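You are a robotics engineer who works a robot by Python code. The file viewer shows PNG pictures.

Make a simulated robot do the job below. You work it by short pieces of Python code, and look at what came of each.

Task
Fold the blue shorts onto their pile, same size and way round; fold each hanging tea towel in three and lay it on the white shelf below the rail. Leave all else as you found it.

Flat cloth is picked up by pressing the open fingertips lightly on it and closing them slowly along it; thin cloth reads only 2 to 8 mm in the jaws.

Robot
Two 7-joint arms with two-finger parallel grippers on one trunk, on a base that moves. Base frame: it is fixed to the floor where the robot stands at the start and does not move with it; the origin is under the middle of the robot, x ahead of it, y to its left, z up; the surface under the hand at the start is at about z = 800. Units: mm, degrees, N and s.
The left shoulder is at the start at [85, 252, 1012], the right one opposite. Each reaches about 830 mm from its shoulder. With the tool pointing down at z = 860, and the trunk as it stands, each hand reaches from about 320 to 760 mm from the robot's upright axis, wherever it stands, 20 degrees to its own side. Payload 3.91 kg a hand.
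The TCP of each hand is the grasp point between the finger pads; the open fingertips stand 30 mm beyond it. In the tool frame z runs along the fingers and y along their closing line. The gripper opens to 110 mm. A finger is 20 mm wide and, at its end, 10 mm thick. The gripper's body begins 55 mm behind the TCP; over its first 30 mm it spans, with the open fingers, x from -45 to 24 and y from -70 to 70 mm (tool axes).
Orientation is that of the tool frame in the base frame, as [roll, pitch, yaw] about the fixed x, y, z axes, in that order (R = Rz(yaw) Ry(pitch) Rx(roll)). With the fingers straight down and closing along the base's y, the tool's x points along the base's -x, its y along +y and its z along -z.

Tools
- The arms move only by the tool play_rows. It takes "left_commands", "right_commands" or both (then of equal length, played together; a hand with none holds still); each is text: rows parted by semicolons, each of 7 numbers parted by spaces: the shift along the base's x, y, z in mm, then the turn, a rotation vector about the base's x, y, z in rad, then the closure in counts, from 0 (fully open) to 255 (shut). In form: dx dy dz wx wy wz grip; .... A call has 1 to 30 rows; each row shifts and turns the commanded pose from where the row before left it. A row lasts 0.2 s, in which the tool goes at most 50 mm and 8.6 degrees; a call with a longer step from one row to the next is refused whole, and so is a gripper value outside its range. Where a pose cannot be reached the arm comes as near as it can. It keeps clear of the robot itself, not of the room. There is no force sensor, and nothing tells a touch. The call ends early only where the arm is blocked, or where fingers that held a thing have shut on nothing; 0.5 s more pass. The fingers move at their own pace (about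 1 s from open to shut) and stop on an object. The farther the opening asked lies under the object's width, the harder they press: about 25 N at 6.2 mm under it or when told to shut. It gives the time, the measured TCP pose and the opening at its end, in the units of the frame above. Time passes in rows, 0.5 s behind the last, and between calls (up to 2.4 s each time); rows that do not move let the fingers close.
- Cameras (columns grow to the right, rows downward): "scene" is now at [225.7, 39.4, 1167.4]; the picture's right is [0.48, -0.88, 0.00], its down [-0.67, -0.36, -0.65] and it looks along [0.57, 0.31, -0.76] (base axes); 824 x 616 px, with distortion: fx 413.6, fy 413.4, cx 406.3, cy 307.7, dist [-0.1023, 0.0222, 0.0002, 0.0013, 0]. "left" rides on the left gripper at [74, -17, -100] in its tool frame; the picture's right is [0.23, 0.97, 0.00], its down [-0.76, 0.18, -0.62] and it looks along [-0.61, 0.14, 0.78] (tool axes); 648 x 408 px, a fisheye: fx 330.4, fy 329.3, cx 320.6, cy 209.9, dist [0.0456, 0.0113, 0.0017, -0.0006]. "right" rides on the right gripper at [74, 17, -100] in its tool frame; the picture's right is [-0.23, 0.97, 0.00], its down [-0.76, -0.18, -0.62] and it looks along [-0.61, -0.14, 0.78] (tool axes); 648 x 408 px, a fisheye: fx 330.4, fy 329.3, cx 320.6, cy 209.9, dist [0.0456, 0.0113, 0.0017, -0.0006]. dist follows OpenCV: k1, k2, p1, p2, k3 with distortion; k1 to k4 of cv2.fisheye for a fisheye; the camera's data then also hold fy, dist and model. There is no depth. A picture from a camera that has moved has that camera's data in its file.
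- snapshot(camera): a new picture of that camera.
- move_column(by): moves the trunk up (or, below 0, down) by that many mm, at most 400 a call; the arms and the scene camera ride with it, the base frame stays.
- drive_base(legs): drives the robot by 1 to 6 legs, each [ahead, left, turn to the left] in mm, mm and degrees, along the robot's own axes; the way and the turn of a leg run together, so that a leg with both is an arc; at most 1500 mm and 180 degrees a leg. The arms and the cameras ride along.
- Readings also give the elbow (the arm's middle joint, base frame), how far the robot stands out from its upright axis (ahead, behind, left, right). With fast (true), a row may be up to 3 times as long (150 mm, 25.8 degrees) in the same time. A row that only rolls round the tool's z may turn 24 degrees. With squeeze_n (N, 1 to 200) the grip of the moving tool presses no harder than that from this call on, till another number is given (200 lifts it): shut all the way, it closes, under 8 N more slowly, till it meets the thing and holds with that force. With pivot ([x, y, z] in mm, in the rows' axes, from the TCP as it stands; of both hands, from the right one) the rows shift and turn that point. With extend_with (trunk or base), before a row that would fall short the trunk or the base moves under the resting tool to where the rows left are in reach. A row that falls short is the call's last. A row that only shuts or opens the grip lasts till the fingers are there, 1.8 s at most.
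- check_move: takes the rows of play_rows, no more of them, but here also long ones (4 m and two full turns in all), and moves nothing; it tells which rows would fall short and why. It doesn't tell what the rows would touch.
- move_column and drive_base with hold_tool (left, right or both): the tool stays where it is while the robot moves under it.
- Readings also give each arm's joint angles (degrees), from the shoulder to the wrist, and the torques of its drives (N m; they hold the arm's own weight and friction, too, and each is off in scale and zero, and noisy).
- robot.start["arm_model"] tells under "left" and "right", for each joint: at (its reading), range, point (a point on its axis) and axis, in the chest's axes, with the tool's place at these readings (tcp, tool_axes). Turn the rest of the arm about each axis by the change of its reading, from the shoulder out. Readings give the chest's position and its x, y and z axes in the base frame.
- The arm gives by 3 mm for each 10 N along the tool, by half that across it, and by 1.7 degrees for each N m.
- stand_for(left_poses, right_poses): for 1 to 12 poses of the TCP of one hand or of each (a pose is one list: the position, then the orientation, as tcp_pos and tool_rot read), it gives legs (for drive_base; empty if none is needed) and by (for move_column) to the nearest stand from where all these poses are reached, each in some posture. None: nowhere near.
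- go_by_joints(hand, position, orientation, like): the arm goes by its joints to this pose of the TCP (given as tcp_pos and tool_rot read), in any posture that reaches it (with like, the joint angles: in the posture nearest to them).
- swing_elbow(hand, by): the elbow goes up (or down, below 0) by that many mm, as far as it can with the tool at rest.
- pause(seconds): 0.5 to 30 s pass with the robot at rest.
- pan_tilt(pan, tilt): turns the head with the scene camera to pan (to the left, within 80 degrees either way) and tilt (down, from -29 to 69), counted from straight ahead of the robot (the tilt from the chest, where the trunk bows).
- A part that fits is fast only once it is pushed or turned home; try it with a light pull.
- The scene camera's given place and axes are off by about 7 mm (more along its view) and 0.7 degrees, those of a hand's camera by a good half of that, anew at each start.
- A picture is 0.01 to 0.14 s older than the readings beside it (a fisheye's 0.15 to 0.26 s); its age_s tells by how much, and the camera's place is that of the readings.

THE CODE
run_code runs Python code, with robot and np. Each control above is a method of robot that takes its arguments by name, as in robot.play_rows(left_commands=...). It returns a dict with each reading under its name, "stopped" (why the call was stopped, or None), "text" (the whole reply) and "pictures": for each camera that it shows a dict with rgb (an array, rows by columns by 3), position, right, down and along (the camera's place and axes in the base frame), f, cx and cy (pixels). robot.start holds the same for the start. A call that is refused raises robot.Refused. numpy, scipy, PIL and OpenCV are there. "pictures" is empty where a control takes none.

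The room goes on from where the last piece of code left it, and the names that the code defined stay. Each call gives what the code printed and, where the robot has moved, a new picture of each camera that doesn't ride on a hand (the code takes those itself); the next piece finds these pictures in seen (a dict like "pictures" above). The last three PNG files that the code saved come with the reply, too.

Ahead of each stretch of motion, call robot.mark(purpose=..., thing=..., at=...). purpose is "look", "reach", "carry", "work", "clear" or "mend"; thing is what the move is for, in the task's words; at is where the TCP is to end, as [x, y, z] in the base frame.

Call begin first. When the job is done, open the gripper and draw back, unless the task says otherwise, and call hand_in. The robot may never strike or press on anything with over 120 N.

Request:
begin()

```text
The code runs in /workdir/runs/start0.
time_s: 0.0
left_tcp_pos: [466.2, 382.1, 987.3]
left_tool_rot: [-179.9, 0.6, -179.7]
left_gripper_width: 109.9
left_joint angles: [11.7, 124.1, 32.1, 106.0, 120.7, -85.2, 31.4]
left_joint torques: [8.29, 10.35, 7.73, -2.89, 0.06, 0.07, 0.16]
left_elbow: [187.9, 519.0, 1184.9]
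right_tcp_pos: [498.5, -4.1, 974.9]
right_tool_rot: [-180.0, -0.2, -179.9]
right_gripper_width: 109.9
right_joint angles: [139.0, 11.7, -81.7, 87.0, -76.5, 101.6, -102.4]
right_joint torques: [16.88, 1.99, 6.61, -0.48, 0.06, -0.22, -0.39]
right_elbow: [406.0, -290.9, 1096.0]
trunk travel left (down, up): [-272.0, 242.0]
robot x, y, heading: [1.2, -1.5, 0.0]
stands out: [540.0, 320.0, 600.0, 360.0]
chest position: [69.0, -0.1, 1023.7]
chest axes: [[0.8184, 0.0, -0.5746], [0.0, 1.0, 0.0], [0.5746, 0.0, 0.8184]]
head pan, tilt: [28.4, 49.4]
at 0 s; pictures: scene
```

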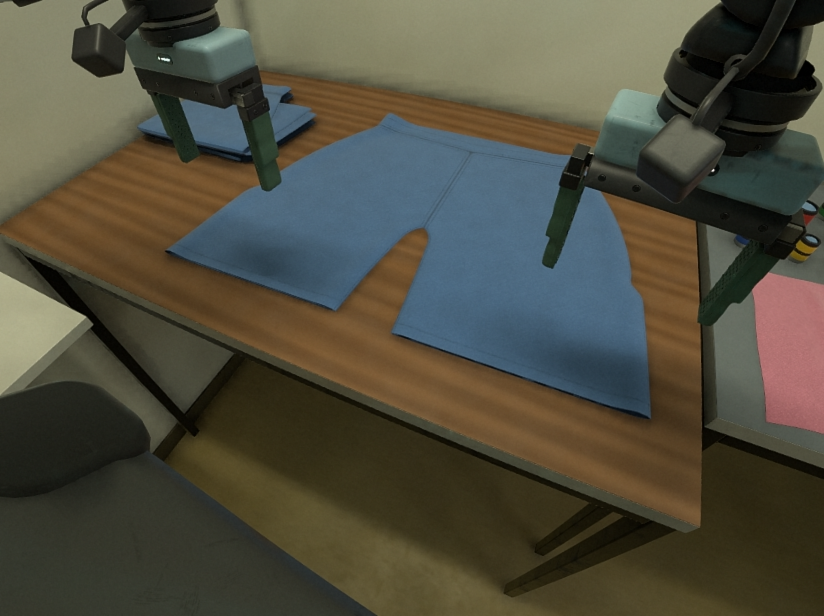

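```python
import numpy as np, cv2, json
from PIL import Image
print(robot.start.keys())
print({k:v for k,v in robot.start.items() if k not in('pictures','text')})
for k,v in robot.start['pictures'].items():
    print(k,{a:b for a,b in v.items() if a!='rgb'})
P={}
for c in ['left','right','scene']:
    r=robot.snapshot(camera=c)
    p=r['pictures'][c]; P[c]=p
    print(c,{a:b for a,b in p.items() if a!='rgb'})
    Image.fromarray(p['rgb']).resize((p['rgb'].shape[1]*2,p['rgb'].shape[0]*2),Image.LANCZOS).save(f's0_{c}.png')
```

```text
dict_keys(['stopped', 'text', 'time_s', 'left_tcp_pos', 'left_tool_rot', 'left_gripper_width', 'left_joint angles', 'left_joint torques', 'left_elbow', 'right_tcp_pos', 'right_tool_rot', 'right_gripper_width', 'right_joint angles', 'right_joint torques', 'right_elbow', 'trunk travel left (down, up)', 'robot x, y, heading', 'stands out', 'chest position', 'chest axes', 'head pan, tilt', 'pictures', 'arm_model'])
{'stopped': None, 'time_s': 0.0, 'left_tcp_pos': [466.2, 382.1, 987.3], 'left_tool_rot': [-179.9, 0.6, -179.7], 'left_gripper_width': 109.9, 'left_joint angles': [11.7, 124.1, 32.1, 106.0, 120.7, -85.2, 31.4], 'left_joint torques': [8.29, 10.35, 7.73, -2.89, 0.06, 0.07, 0.16], 'left_elbow': [187.9, 519.0, 1184.9], 'right_tcp_pos': [498.5, -4.1, 974.9], 'right_tool_rot': [-180.0, -0.2, -179.9], 'right_gripper_width': 109.9, 'right_joint angles': [139.0, 11.7, -81.7, 87.0, -76.5, 101.6, -102.4], 'right_joint torques': [16.88, 1.99, 6.61, -0.48, 0.06, -0.22, -0.39], 'right_elbow': [406.0, -290.9, 1096.0], 'trunk travel left (down, up)': [-272.0, 242.0], 'robot x, y, heading': [1.2, -1.5, 0.0], 'stands out': [540.0, 320.0, 600.0, 360.0], 'chest position': [69.0, -0.1, 1023.7], 'chest axes': [[0.8184, 0.0, -0.5746], [0.0, 1.0, 0.0], [0.5746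, 0.0, 0.8184]], 'head pan, tilt': [28.4, 49.4], 'arm_model': {'left': {'at': [11.74, 124.05, 32.08, 105.98, 120.73, -85.16, 31.38], 'range': [[-66.0, 170.0], [-23.0, 147.0], [-147.0, 147.0], [2.0, 144.0], [-164.0, 164.0], [-115.0, 115.0], [-172.0, 172.0]], 'point': [[20.0, 182.0, 0.0], [20.0, 252.0, 0.0], [8.6, 334.7, 54.7], [4.3, 518.8, 200.5], [80.1, 489.7, 263.5], [235.3, 382.3, 353.2], [267.3, 382.3, 308.4]], 'axis': [[0.0, -1.0, 0.0], [0.9791, 0.0, 0.2035], [0.114, -0.8285, -0.5482], [0.6629, 0.4744, -0.5792], [-0.7427, 0.5141, -0.4291], [-0.4197, -0.8567, -0.2999], [-0.5825, 0.0009, 0.8128]], 'slides': [False, False, False, False, False, False, False], 'tcp': [345.9, 382.2, 198.7], 'tool_axes': [[-0.8128, -0.0057, -0.5825], [-0.0041, 1.0, -0.004], [0.5825, -0.0009, -0.8128]]}, 'right': {'at': [139.02, 11.72, -81.72, 87.0, -76.51, 101.63, -102.4], 'range': [[-66.0, 170.0], [-23.0, 147.0], [-147.0, 147.0], [2.0, 144.0], [-164.0, 164.0], [-115.0, 115.0], [-172.0, 172.0]], 'point': [[20.0, -182.0, 0.0], [20.0, -252.0, 0.0], [84.1, -272.3, 73.8], [234.4, -290.5, 253.4], [259.1, -204.1, 303.1], [271.0, -4.1, 362.6], [302.4, -4.2, 317.5]], 'axis': [[0.0, -1.0, 0.0], [0.755, 0.0, -0.6557], [0.6421, -0.2031, 0.7392], [-0.7663, -0.141, 0.6268], [0.0566, 0.957, 0.2846], [-0.8011, 0.2137, -0.5592], [0.5722, -0.0007, -0.8201]], 'slides': [False, False, False, False, False, False, False], 'tcp': [379.7, -4.3, 206.8], 'tool_axes': [[-0.8201, -0.001, -0.5722], [-0.0004, 1.0, -0.0012], [0.5722, -0.0007, -0.8201]]}}}
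scene {'position': array([ 225.7,   39.4, 1167.4]), 'right': array([ 0.4753, -0.8798,  0.    ]), 'down': array([-0.668 , -0.3609, -0.6508]), 'along': array([ 0.5726,  0.3093, -0.7593]), 'f': 413.6, 'cx': 406.3, 'cy': 307.7, 'fy': 413.4, 'dist': array([-0.1023,  0.0222,  0.0002,  0.0013,  0.    ]), 'model': 'radial', 'age_s': 0.126}
right {'position': array([ 424.9,   13.8, 1075.6]), 'right': array([ 0.2266,  0.974 , -0.0011]), 'down': array([ 0.7639, -0.1771,  0.6206]), 'along': array([ 0.6043, -0.1415, -0.7841]), 'f': 330.4, 'cx': 320.6, 'cy': 209.9, 'fy': 329.3, 'dist': array([ 0.0456,  0.0113,  0.0017, -0.0006]), 'model': 'fisheye', 'age_s': 0.175}
left {'position': array([ 391.9,  365.2, 1087.1]), 'right': array([-0.2321,  0.9726, -0.0024]), 'down': array([0.755 , 0.1817, 0.63  ]), 'along': array([ 0.6132,  0.1445, -0.7766]), 'f': 330.4, 'cx': 320.6, 'cy': 209.9, 'fy': 329.3, 'dist': array([ 0.0456,  0.0113,  0.0017, -0.0006]), 'model': 'fisheye', 'age_s': 0.216}
left {'position': array([ 391.9,  365.2, 1087.1]), 'right': array([-0.2321,  0.9726, -0.0024]), 'down': array([0.755 , 0.1817, 0.63  ]), 'along': array([ 0.6132,  0.1445, -0.7766]), 'f': 330.4, 'cx': 320.6, 'cy': 209.9, 'fy': 329.3, 'dist': array([ 0.0456,  0.0113,  0.0017, -0.0006]), 'model': 'fisheye', 'age_s': 0.216}
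right {'position': array([ 424.9,   13.8, 1075.6]), 'right': array([ 0.2266,  0.974 , -0.0011]), 'down': array([ 0.7639, -0.1771,  0.6206]), 'along': array([ 0.6043, -0.1415, -0.7841]), 'f': 330.4, 'cx': 320.6, 'cy': 209.9, 'fy': 329.3, 'dist': array([ 0.0456,  0.0113,  0.0017, -0.0006]), 'model': 'fisheye', 'age_s': 0.175}
scene {'position': array([ 225.7,   39.4, 1167.4]), 'right': array([ 0.4753, -0.8798,  0.    ]), 'down': array([-0.668 , -0.3609, -0.6508]), 'along': array([ 0.5726,  0.3093, -0.7593]), 'f': 413.6, 'cx': 406.3, 'cy': 307.7, 'fy': 413.4, 'dist': array([-0.1023,  0.0222,  0.0002,  0.0013,  0.    ]), 'model': 'radial', 'age_s': 0.126}
at 0 s; pictures: s0_left.png, s0_right.png, s0_scene.png
```

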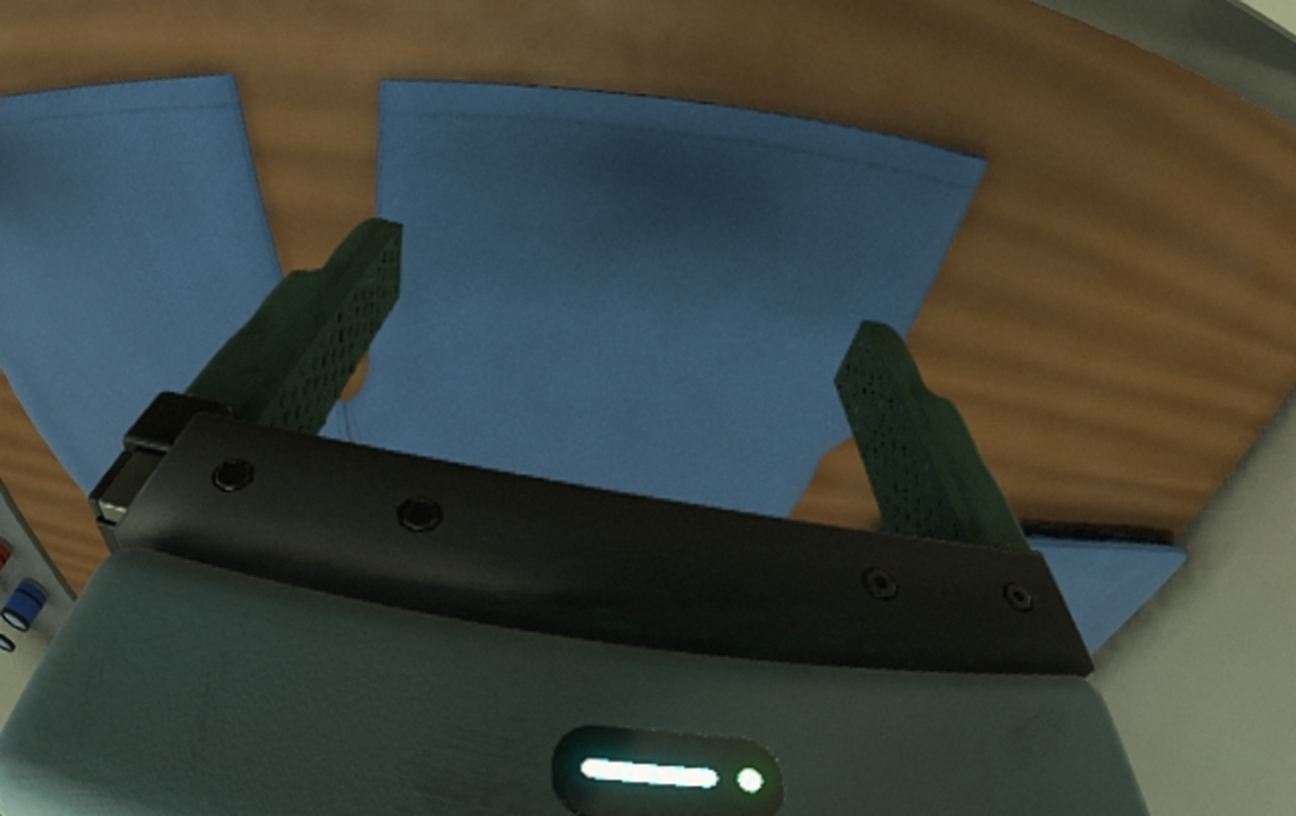

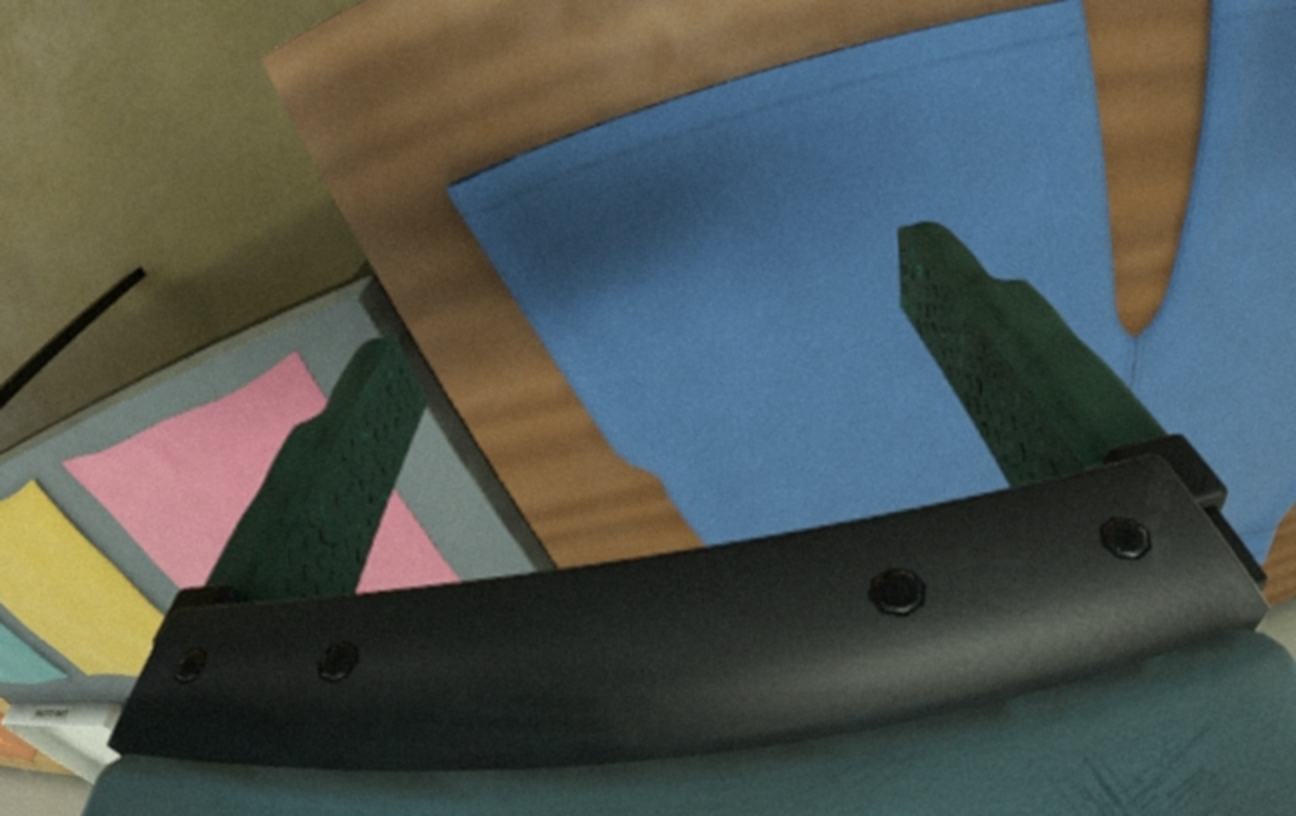

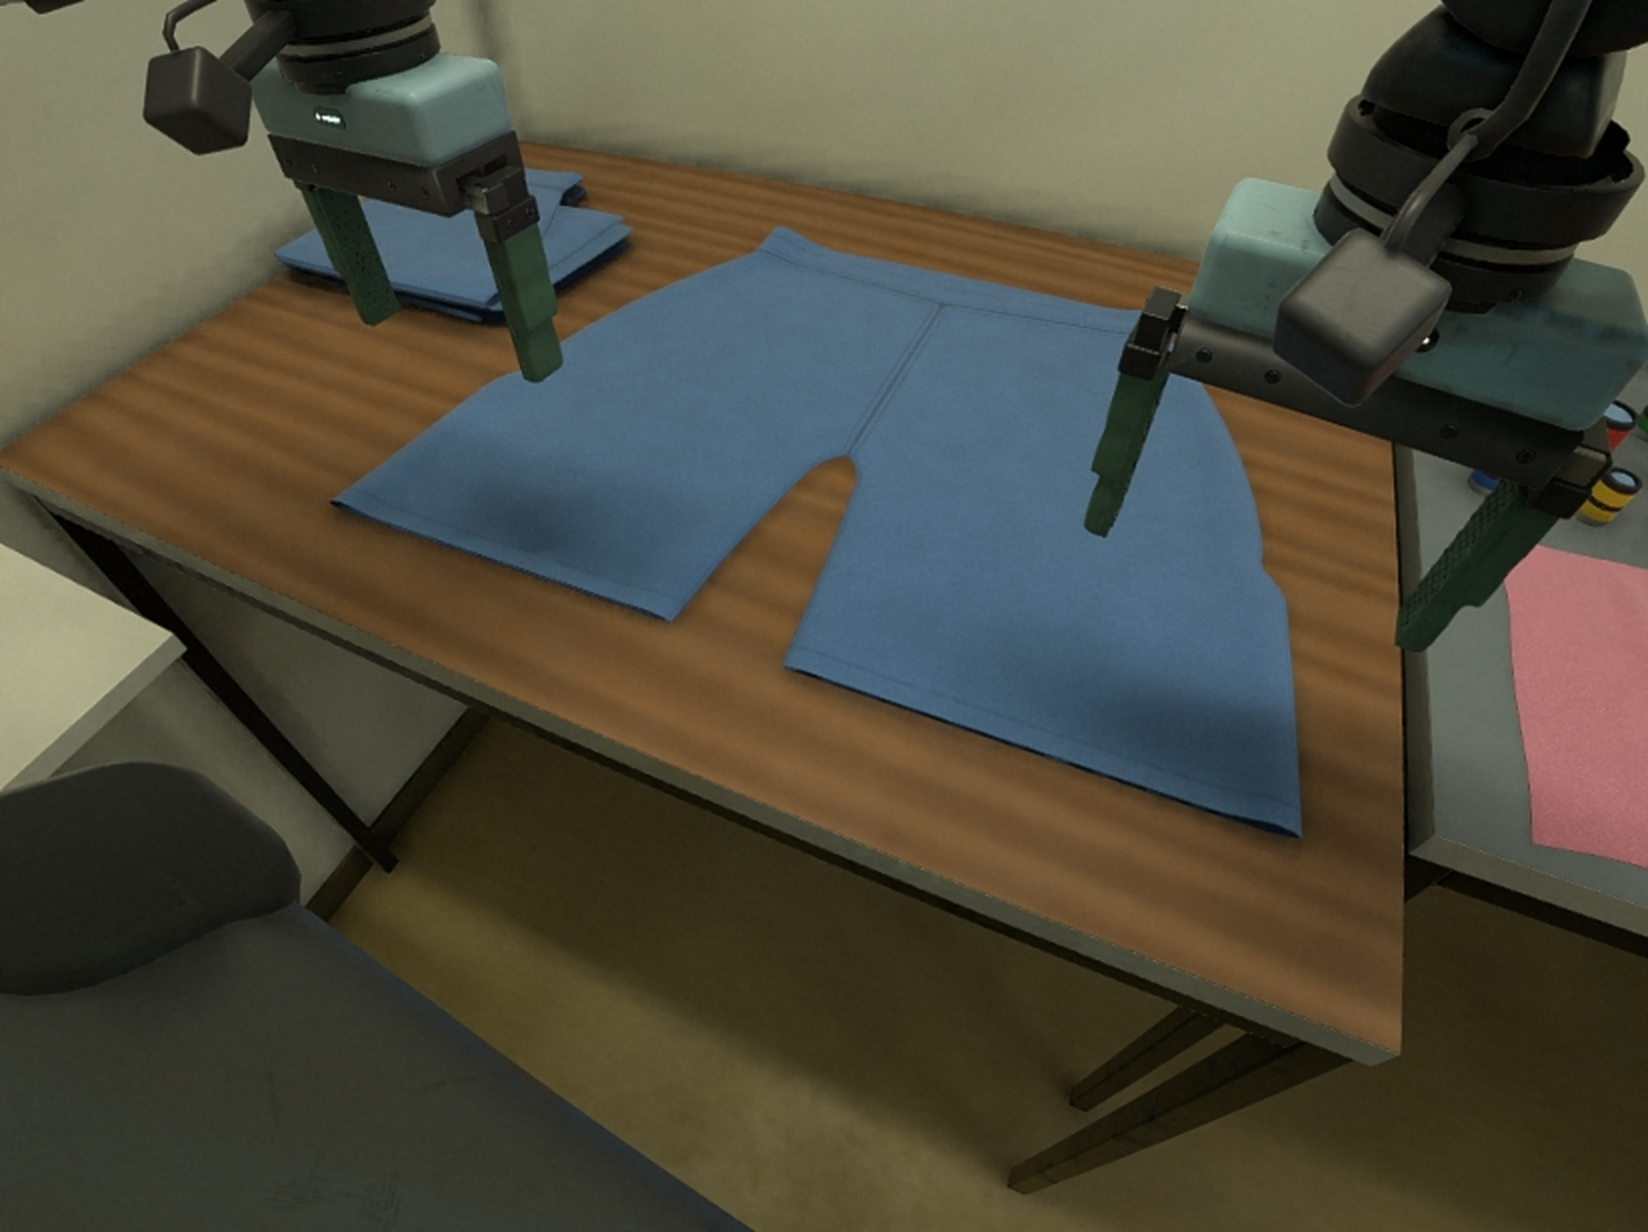

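```python
from scipy.spatial.transform import Rotation as Rot
def Kmat(p): return np.array([[p['f'],0,p['cx']],[0,p.get('fy',p['f']),p['cy']],[0,0,1.]])
def Rcam(p): return np.array([p['right'],p['down'],p['along']],float)
def ray(p,uv):
    uv=np.array(uv,float).reshape(-1,1,2)
    if p['model']=='fisheye': n=cv2.fisheye.undistortPoints(uv,Kmat(p),np.array(p['dist'],float))
    else: n=cv2.undistortPointsIter(uv,Kmat(p),np.array(p['dist'],float),None,None,(cv2.TERM_CRITERIA_COUNT|cv2.TERM_CRITERIA_EPS,50,1e-9))
    n=n.reshape(-1,2); d=np.c_[n,np.ones(len(n))]@Rcam(p)
    return d/np.linalg.norm(d,axis=1,keepdims=True)
def onz(p,uv,z):
    d=ray(p,uv); o=np.array(p['position'],float)
    return o+d*((z-o[2])/d[:,2])[:,None]
def onplane(p,uv,p0,n):
    d=ray(p,uv); o=np.array(p['position'],float); n=np.array(n,float)
    return o+d*(((np.array(p0,float)-o)@n)/(d@n))[:,None]
def proj(p,X):
    X=np.array(X,float).reshape(-1,3); c=(X-np.array(p['position']))@Rcam(p).T
    k=np.array(p['dist'],float)
    if p['model']=='fisheye':
        r=np.hypot(c[:,0],c[:,1])+1e-9; th=np.arctan2(r,c[:,2])
        td=th*(1+k[0]*th**2+k[1]*th**4+k[2]*th**6+k[3]*th**8)
        x=c[:,0]/r*td; y=c[:,1]/r*td; bad=th>1.5
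    else:
        z=np.maximum(c[:,2],1e-6); a=c[:,0]/z; b=c[:,1]/z; r2=a*a+b*b
        s=1+k[0]*r2+k[1]*r2**2+k[4]*r2**3
        x=a*s+2*k[2]*a*b+k[3]*(r2+2*a*a); y=b*s+k[2]*(r2+2*b*b)+2*k[3]*a*b; bad=(c[:,2]<=0)|(r2>3)
    uv=np.c_[p['f']*x+p['cx'],p.get('fy',p['f'])*y+p['cy']]; uv[bad]=-1e4
    return uv
def tri(obs):
    A=np.zeros((3,3)); b=np.zeros(3); L=[]
    for p,uv in obs:
        d=ray(p,uv)[0]; o=np.array(p['position'],float); M=np.eye(3)-np.outer(d,d); A+=M; b+=M@o; L.append((M,o))
    X=np.linalg.solve(A,b); return X,[round(float(np.linalg.norm(M@(X-o))),1) for M,o in L]
def ortho(p,z,xr,yr,s=1.5,grid=50,name=None,gain=1.0):
    # top view: up=+x, left=+y
    xs=np.arange(xr[1],xr[0],-1/s); ys=np.arange(yr[1],yr[0],-1/s)
    X,Y=np.meshgrid(xs,ys,indexing='ij')
    uv=proj(p,np.c_[X.ravel(),Y.ravel(),np.full(X.size,z)]).astype(np.float32)
    im=cv2.remap(p['rgb'],uv[:,0].reshape(X.shape),uv[:,1].reshape(X.shape),cv2.INTER_CUBIC)
    im=np.clip(im.astype(float)*gain,0,255).astype(np.uint8)
    if grid:
        ov=im.copy()
        for x in range(int(np.ceil(xr[0]/grid)*grid),int(xr[1]),grid):
            r=int(round((xr[1]-x)*s)); cv2.line(ov,(0,r),(im.shape[1],r),(255,255,255),1)
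        for y in range(int(np.ceil(yr[0]/grid)*grid),int(yr[1]),grid):
            c=int(round((yr[1]-y)*s)); cv2.line(ov,(c,0),(c,im.shape[0]),(255,255,255),1)
        im=cv2.addWeighted(ov,0.25,im,0.75,0)
        for x in range(int(np.ceil(xr[0]/grid)*grid),int(xr[1]),grid):
            cv2.putText(im,str(x),(2,int((xr[1]-x)*s)-2),cv2.FONT_HERSHEY_SIMPLEX,0.45,(255,255,0),1)
        for y in range(int(np.ceil(yr[0]/grid)*grid),int(yr[1]),grid):
            cv2.putText(im,str(y),(int((yr[1]-y)*s)+2,12),cv2.FONT_HERSHEY_SIMPLEX,0.45,(255,255,0),1)
    if name: Image.fromarray(im).save(name)
    return im
def snap(c):
    return robot.snapshot(camera=c)['pictures'][c]
def show(p,name,s=2,box=None,gain=1.0):
    im=p['rgb']
    if box: im=im[box[1]:box[3],box[0]:box[2]]
    im=np.clip(im.astype(float)*gain,0,255).astype(np.uint8)
    im=np.array(Image.fromarray(im).resize((int(im.shape[1]*s),int(im.shape[0]*s)),Image.LANCZOS))
    if box:
        st=20 if s>=4 else 50
        for u in range((box[0]//st+1)*st,box[2],st):
            c=int((u-box[0]+.5)*s); cv2.line(im,(c,0),(c,8),(255,255,0),1); cv2.putText(im,str(u),(c+2,20),cv2.FONT_HERSHEY_SIMPLEX,0.45,(255,255,0),1)
        for v in range((box[1]//st+1)*st,box[3],st):
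            r=int((v-box[1]+.5)*s); cv2.line(im,(0,r),(8,r),(255,255,0),1); cv2.putText(im,str(v),(10,r+4),cv2.FONT_HERSHEY_SIMPLEX,0.45,(255,255,0),1)
    Image.fromarray(im).save(name)
S0=P
ortho(P['scene'],800,(300,1150),(-300,900),s=1.2,name='o0.png')
robot.mark(purpose='look',thing='rail, tea towels and white shelf',at=[466,382,987])
r=robot.pan_tilt(pan=80,tilt=15)
print(r['text'])
A1=snap('scene'); show(A1,'a1.png')
```

```text
time_s: 1.6
left_tcp_pos: [466.2, 382.1, 987.3]
left_tool_rot: [-179.9, 0.6, -179.7]
left_gripper_width: 109.9
left_joint angles: [11.7, 124.1, 32.1, 106.0, 120.7, -85.2, 31.4]
left_joint torques: [7.98, 10.4, 7.66, -2.66, 0.04, 0.1, 0.21]
left_elbow: [187.9, 519.0, 1184.9]
right_tcp_pos: [498.5, -4.1, 974.9]
right_tool_rot: [-180.0, -0.2, -179.9]
right_gripper_width: 109.9
right_joint angles: [139.0, 11.7, -81.7, 87.0, -76.5, 101.6, -102.4]
right_joint torques: [16.94, 1.87, 6.4, -0.55, 0.08, -0.17, -0.39]
right_elbow: [406.0, -290.9, 1096.0]
trunk travel left (down, up): [-272.0, 242.0]
robot x, y, heading: [1.2, -1.5, 0.0]
stands out: [540.0, 320.0, 600.0, 360.0]
chest position: [69.0, -0.1, 1023.7]
chest axes: [[0.8184, 0.0, -0.5746], [0.0, 1.0, 0.0], [0.5746, 0.0, 0.8184]]
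head pan, tilt: [79.9, 14.9]
at 2 s; pictures: scene, o0.png, a1.png
```

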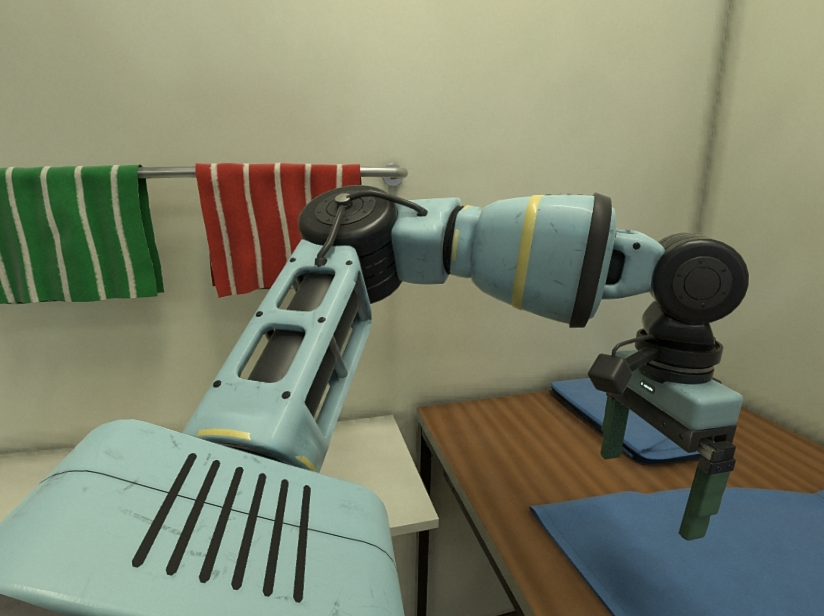

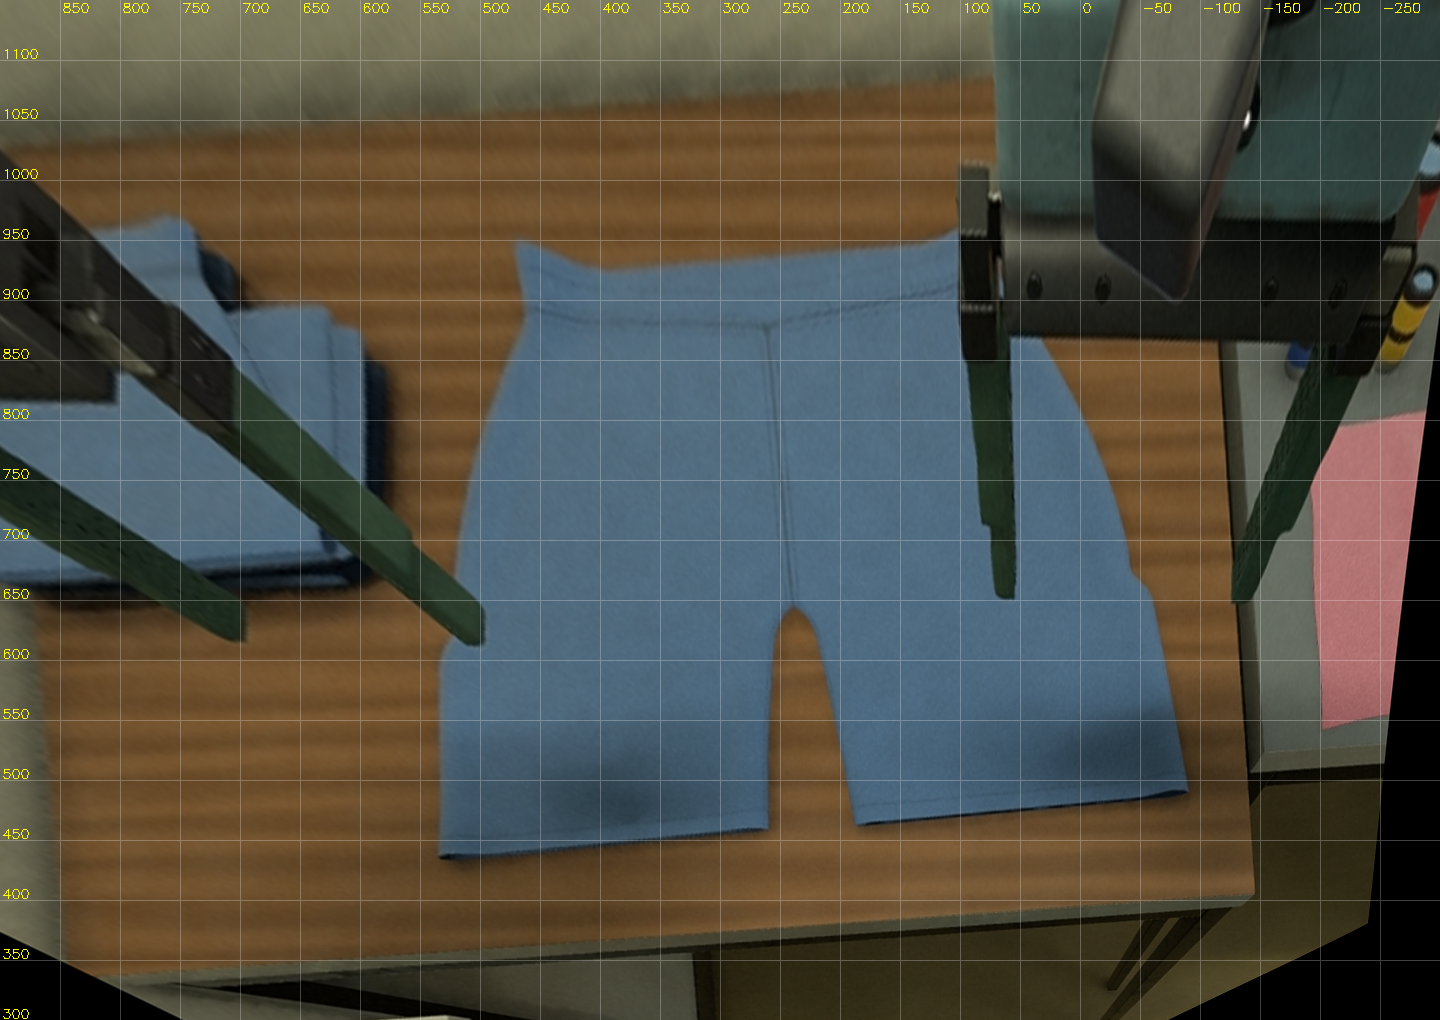

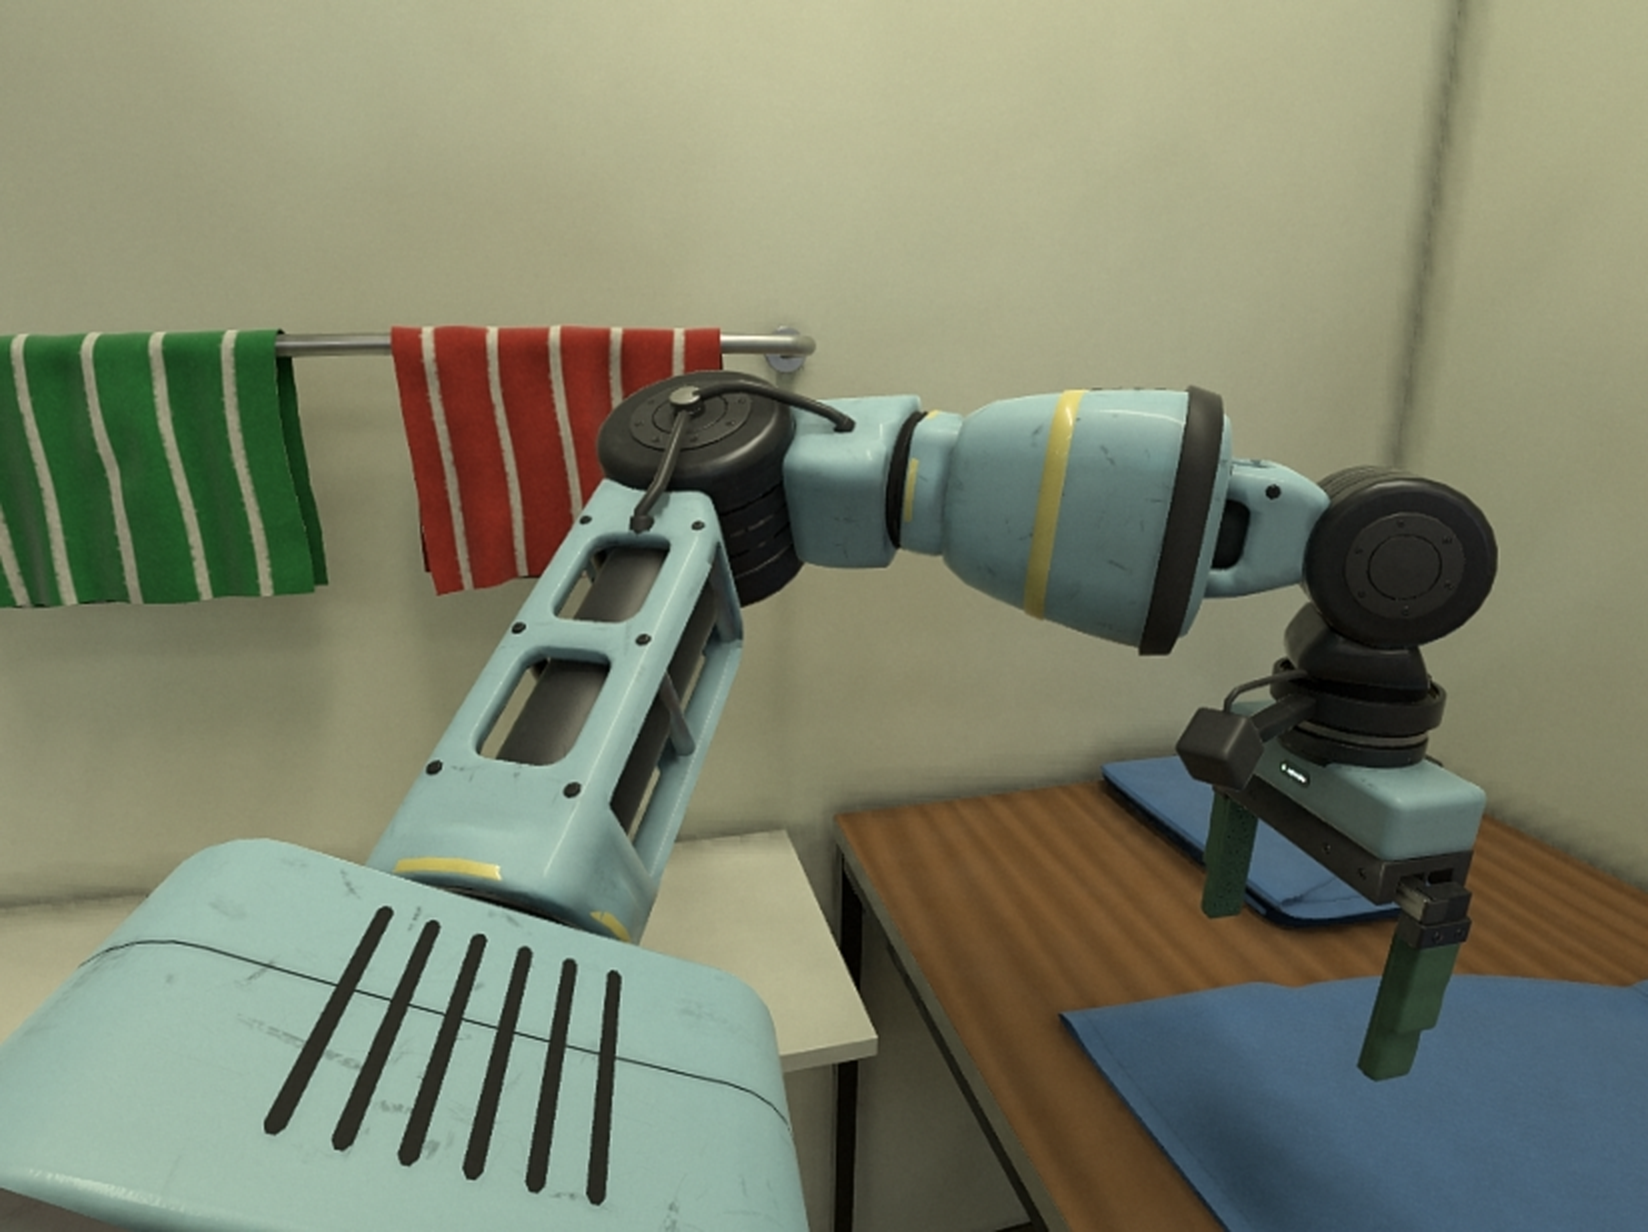

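```python
show(S0['scene'],'z1.png',s=7,box=(125,65,335,180),gain=1.4)
show(A1,'z2.png',s=7,box=(535,365,735,475),gain=1.4)
ortho(A1,800,(-300,1000),(200,1100),s=1.1,name='o1.png')
print({a:b for a,b in A1.items() if a!='rgb'})
```

```text
{'position': array([ 170.5,   99.7, 1224.5]), 'right': array([ 0.9845, -0.1753,  0.    ]), 'down': array([-0.0452, -0.2537, -0.9662]), 'along': array([ 0.1694,  0.9513, -0.2577]), 'f': 413.6, 'cx': 406.3, 'cy': 307.7, 'fy': 413.4, 'dist': array([-0.1023,  0.0222,  0.0002,  0.0013,  0.    ]), 'model': 'radial', 'age_s': 0.126}
at 2 s; pictures: z1.png, z2.png, o1.png
```

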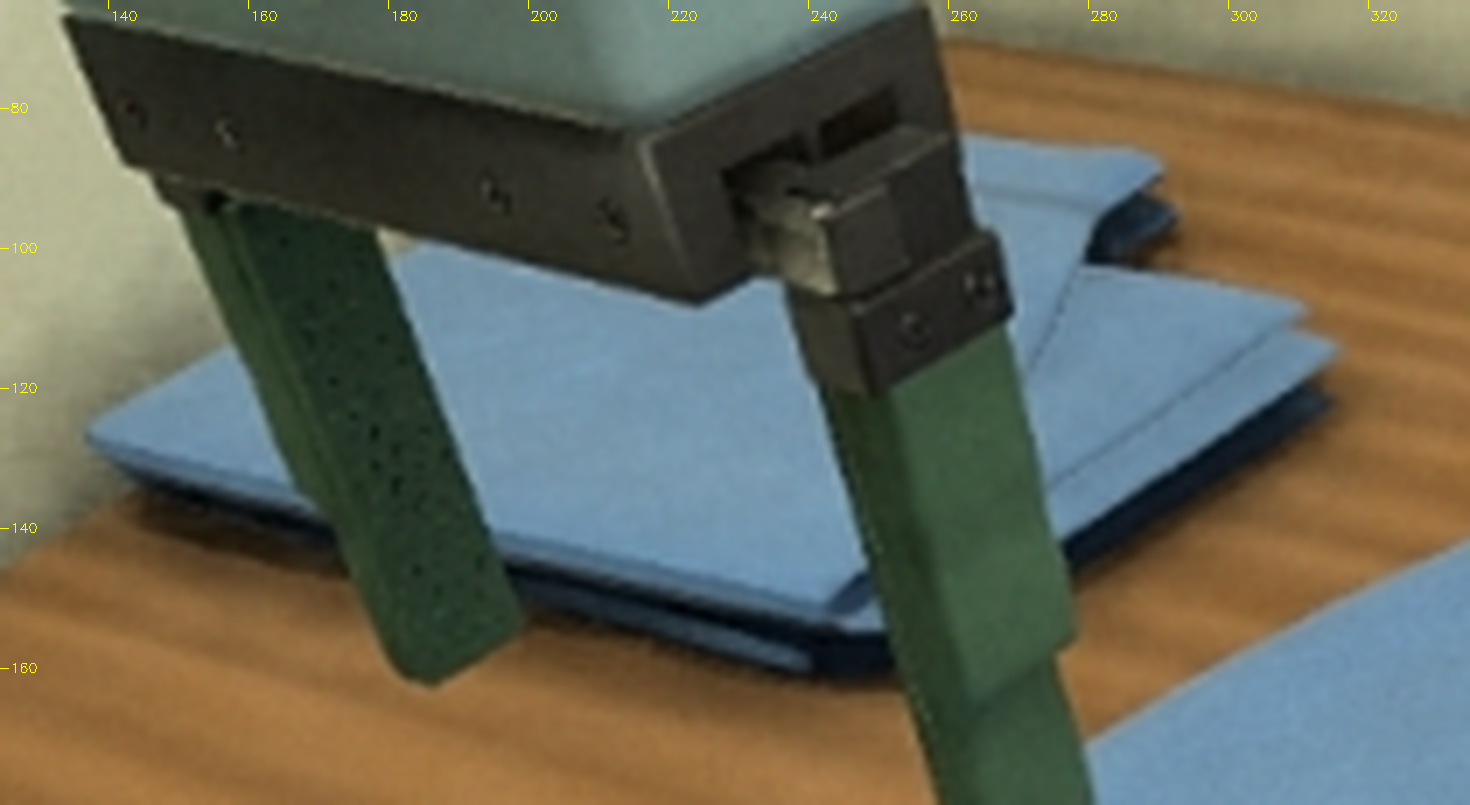

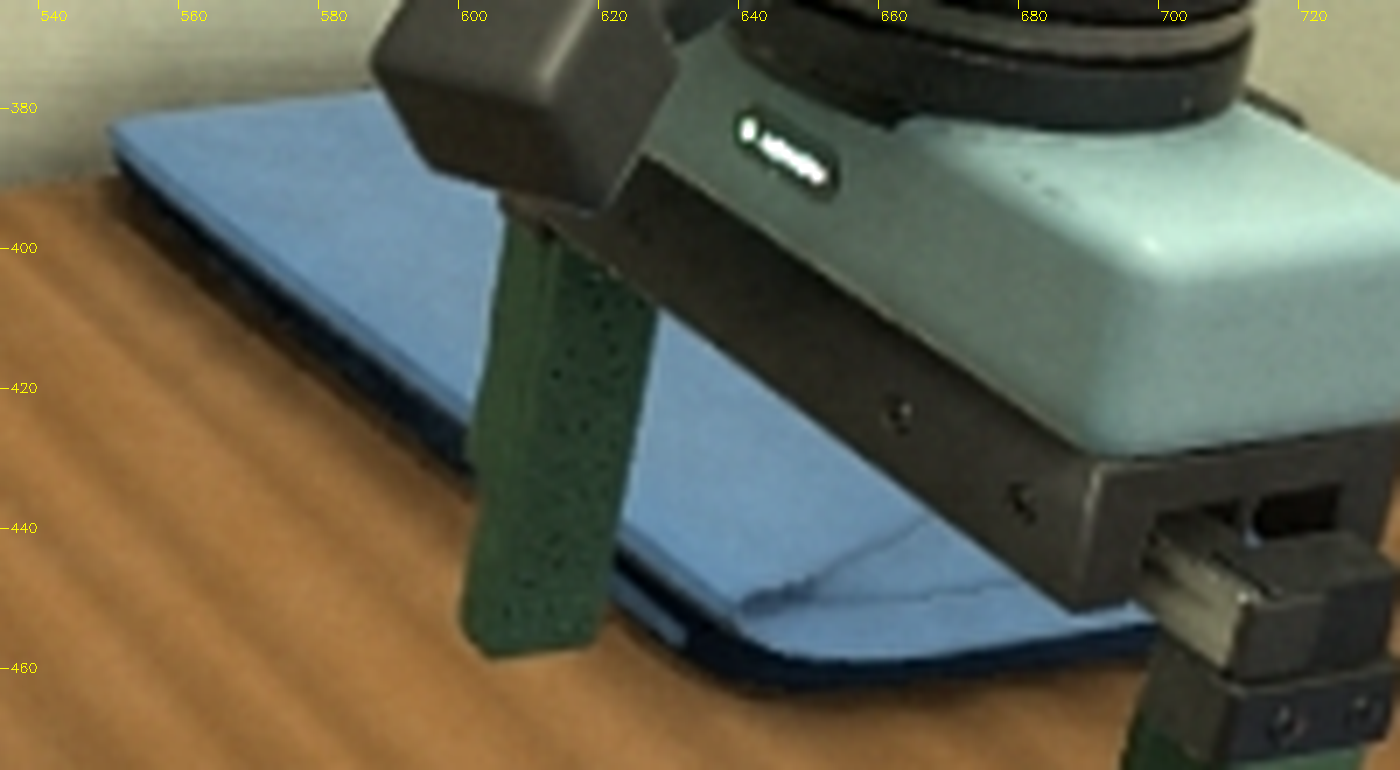

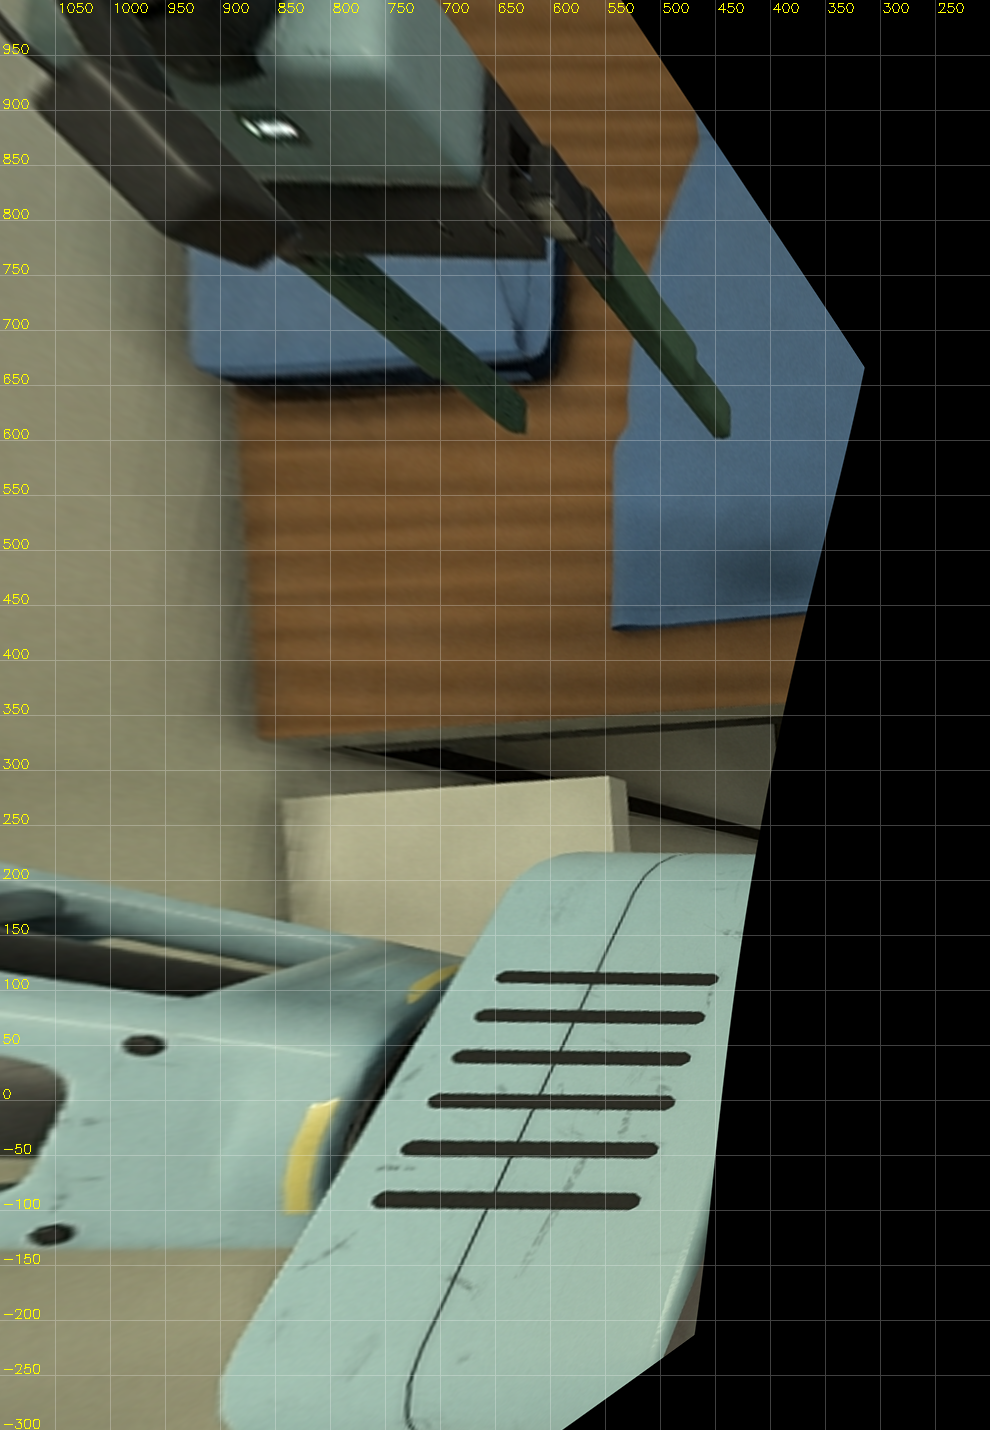

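```python
robot.mark(purpose='look',thing='room for the base at the table',at=[466,382,987])
r=robot.pan_tilt(pan=0,tilt=69)
A2=snap('scene'); show(A2,'a2.png',gain=1.6)
print({a:b for a,b in A2.items() if a!='rgb'})
D=[180,0,180]
for nm,L,R in [('fold1',[[900,450,830]+D,[900,270,1000]+D,[930,90,840]+D],[[470,510,830]+D,[480,230,1100]+D,[510,-60,840]+D]),
               ('pile',[[660,810,860]+D],[[670,620,860]+D]),
               ('pileL',[[660,810,860]+D,[900,800,860]+D],None)]:
    try:
        kw={}
        if L: kw['left_poses']=L
        if R: kw['right_poses']=R
        print(nm,robot.stand_for(**kw)['text'])
    except Exception as e: print(nm,e)
```

```text
{'position': array([ 211.7,   -0. , 1143.3]), 'right': array([ 1.e-04, -1.e+00,  0.e+00]), 'down': array([-9.318e-01, -1.000e-04, -3.630e-01]), 'along': array([ 0.363 ,  0.    , -0.9318]), 'f': 413.6, 'cx': 406.3, 'cy': 307.7, 'fy': 413.4, 'dist': array([-0.1023,  0.0222,  0.0002,  0.0013,  0.    ]), 'model': 'radial', 'age_s': 0.122}
fold1 legs: None
by: None
pile legs: [[300.0, 375.0, 0.0], [0.0, 0.0, 15.0]]
by: 100.0
pileL legs: [[300.0, 375.0, 0.0]]
by: 100.0
at 4 s; pictures: scene, a2.png
```

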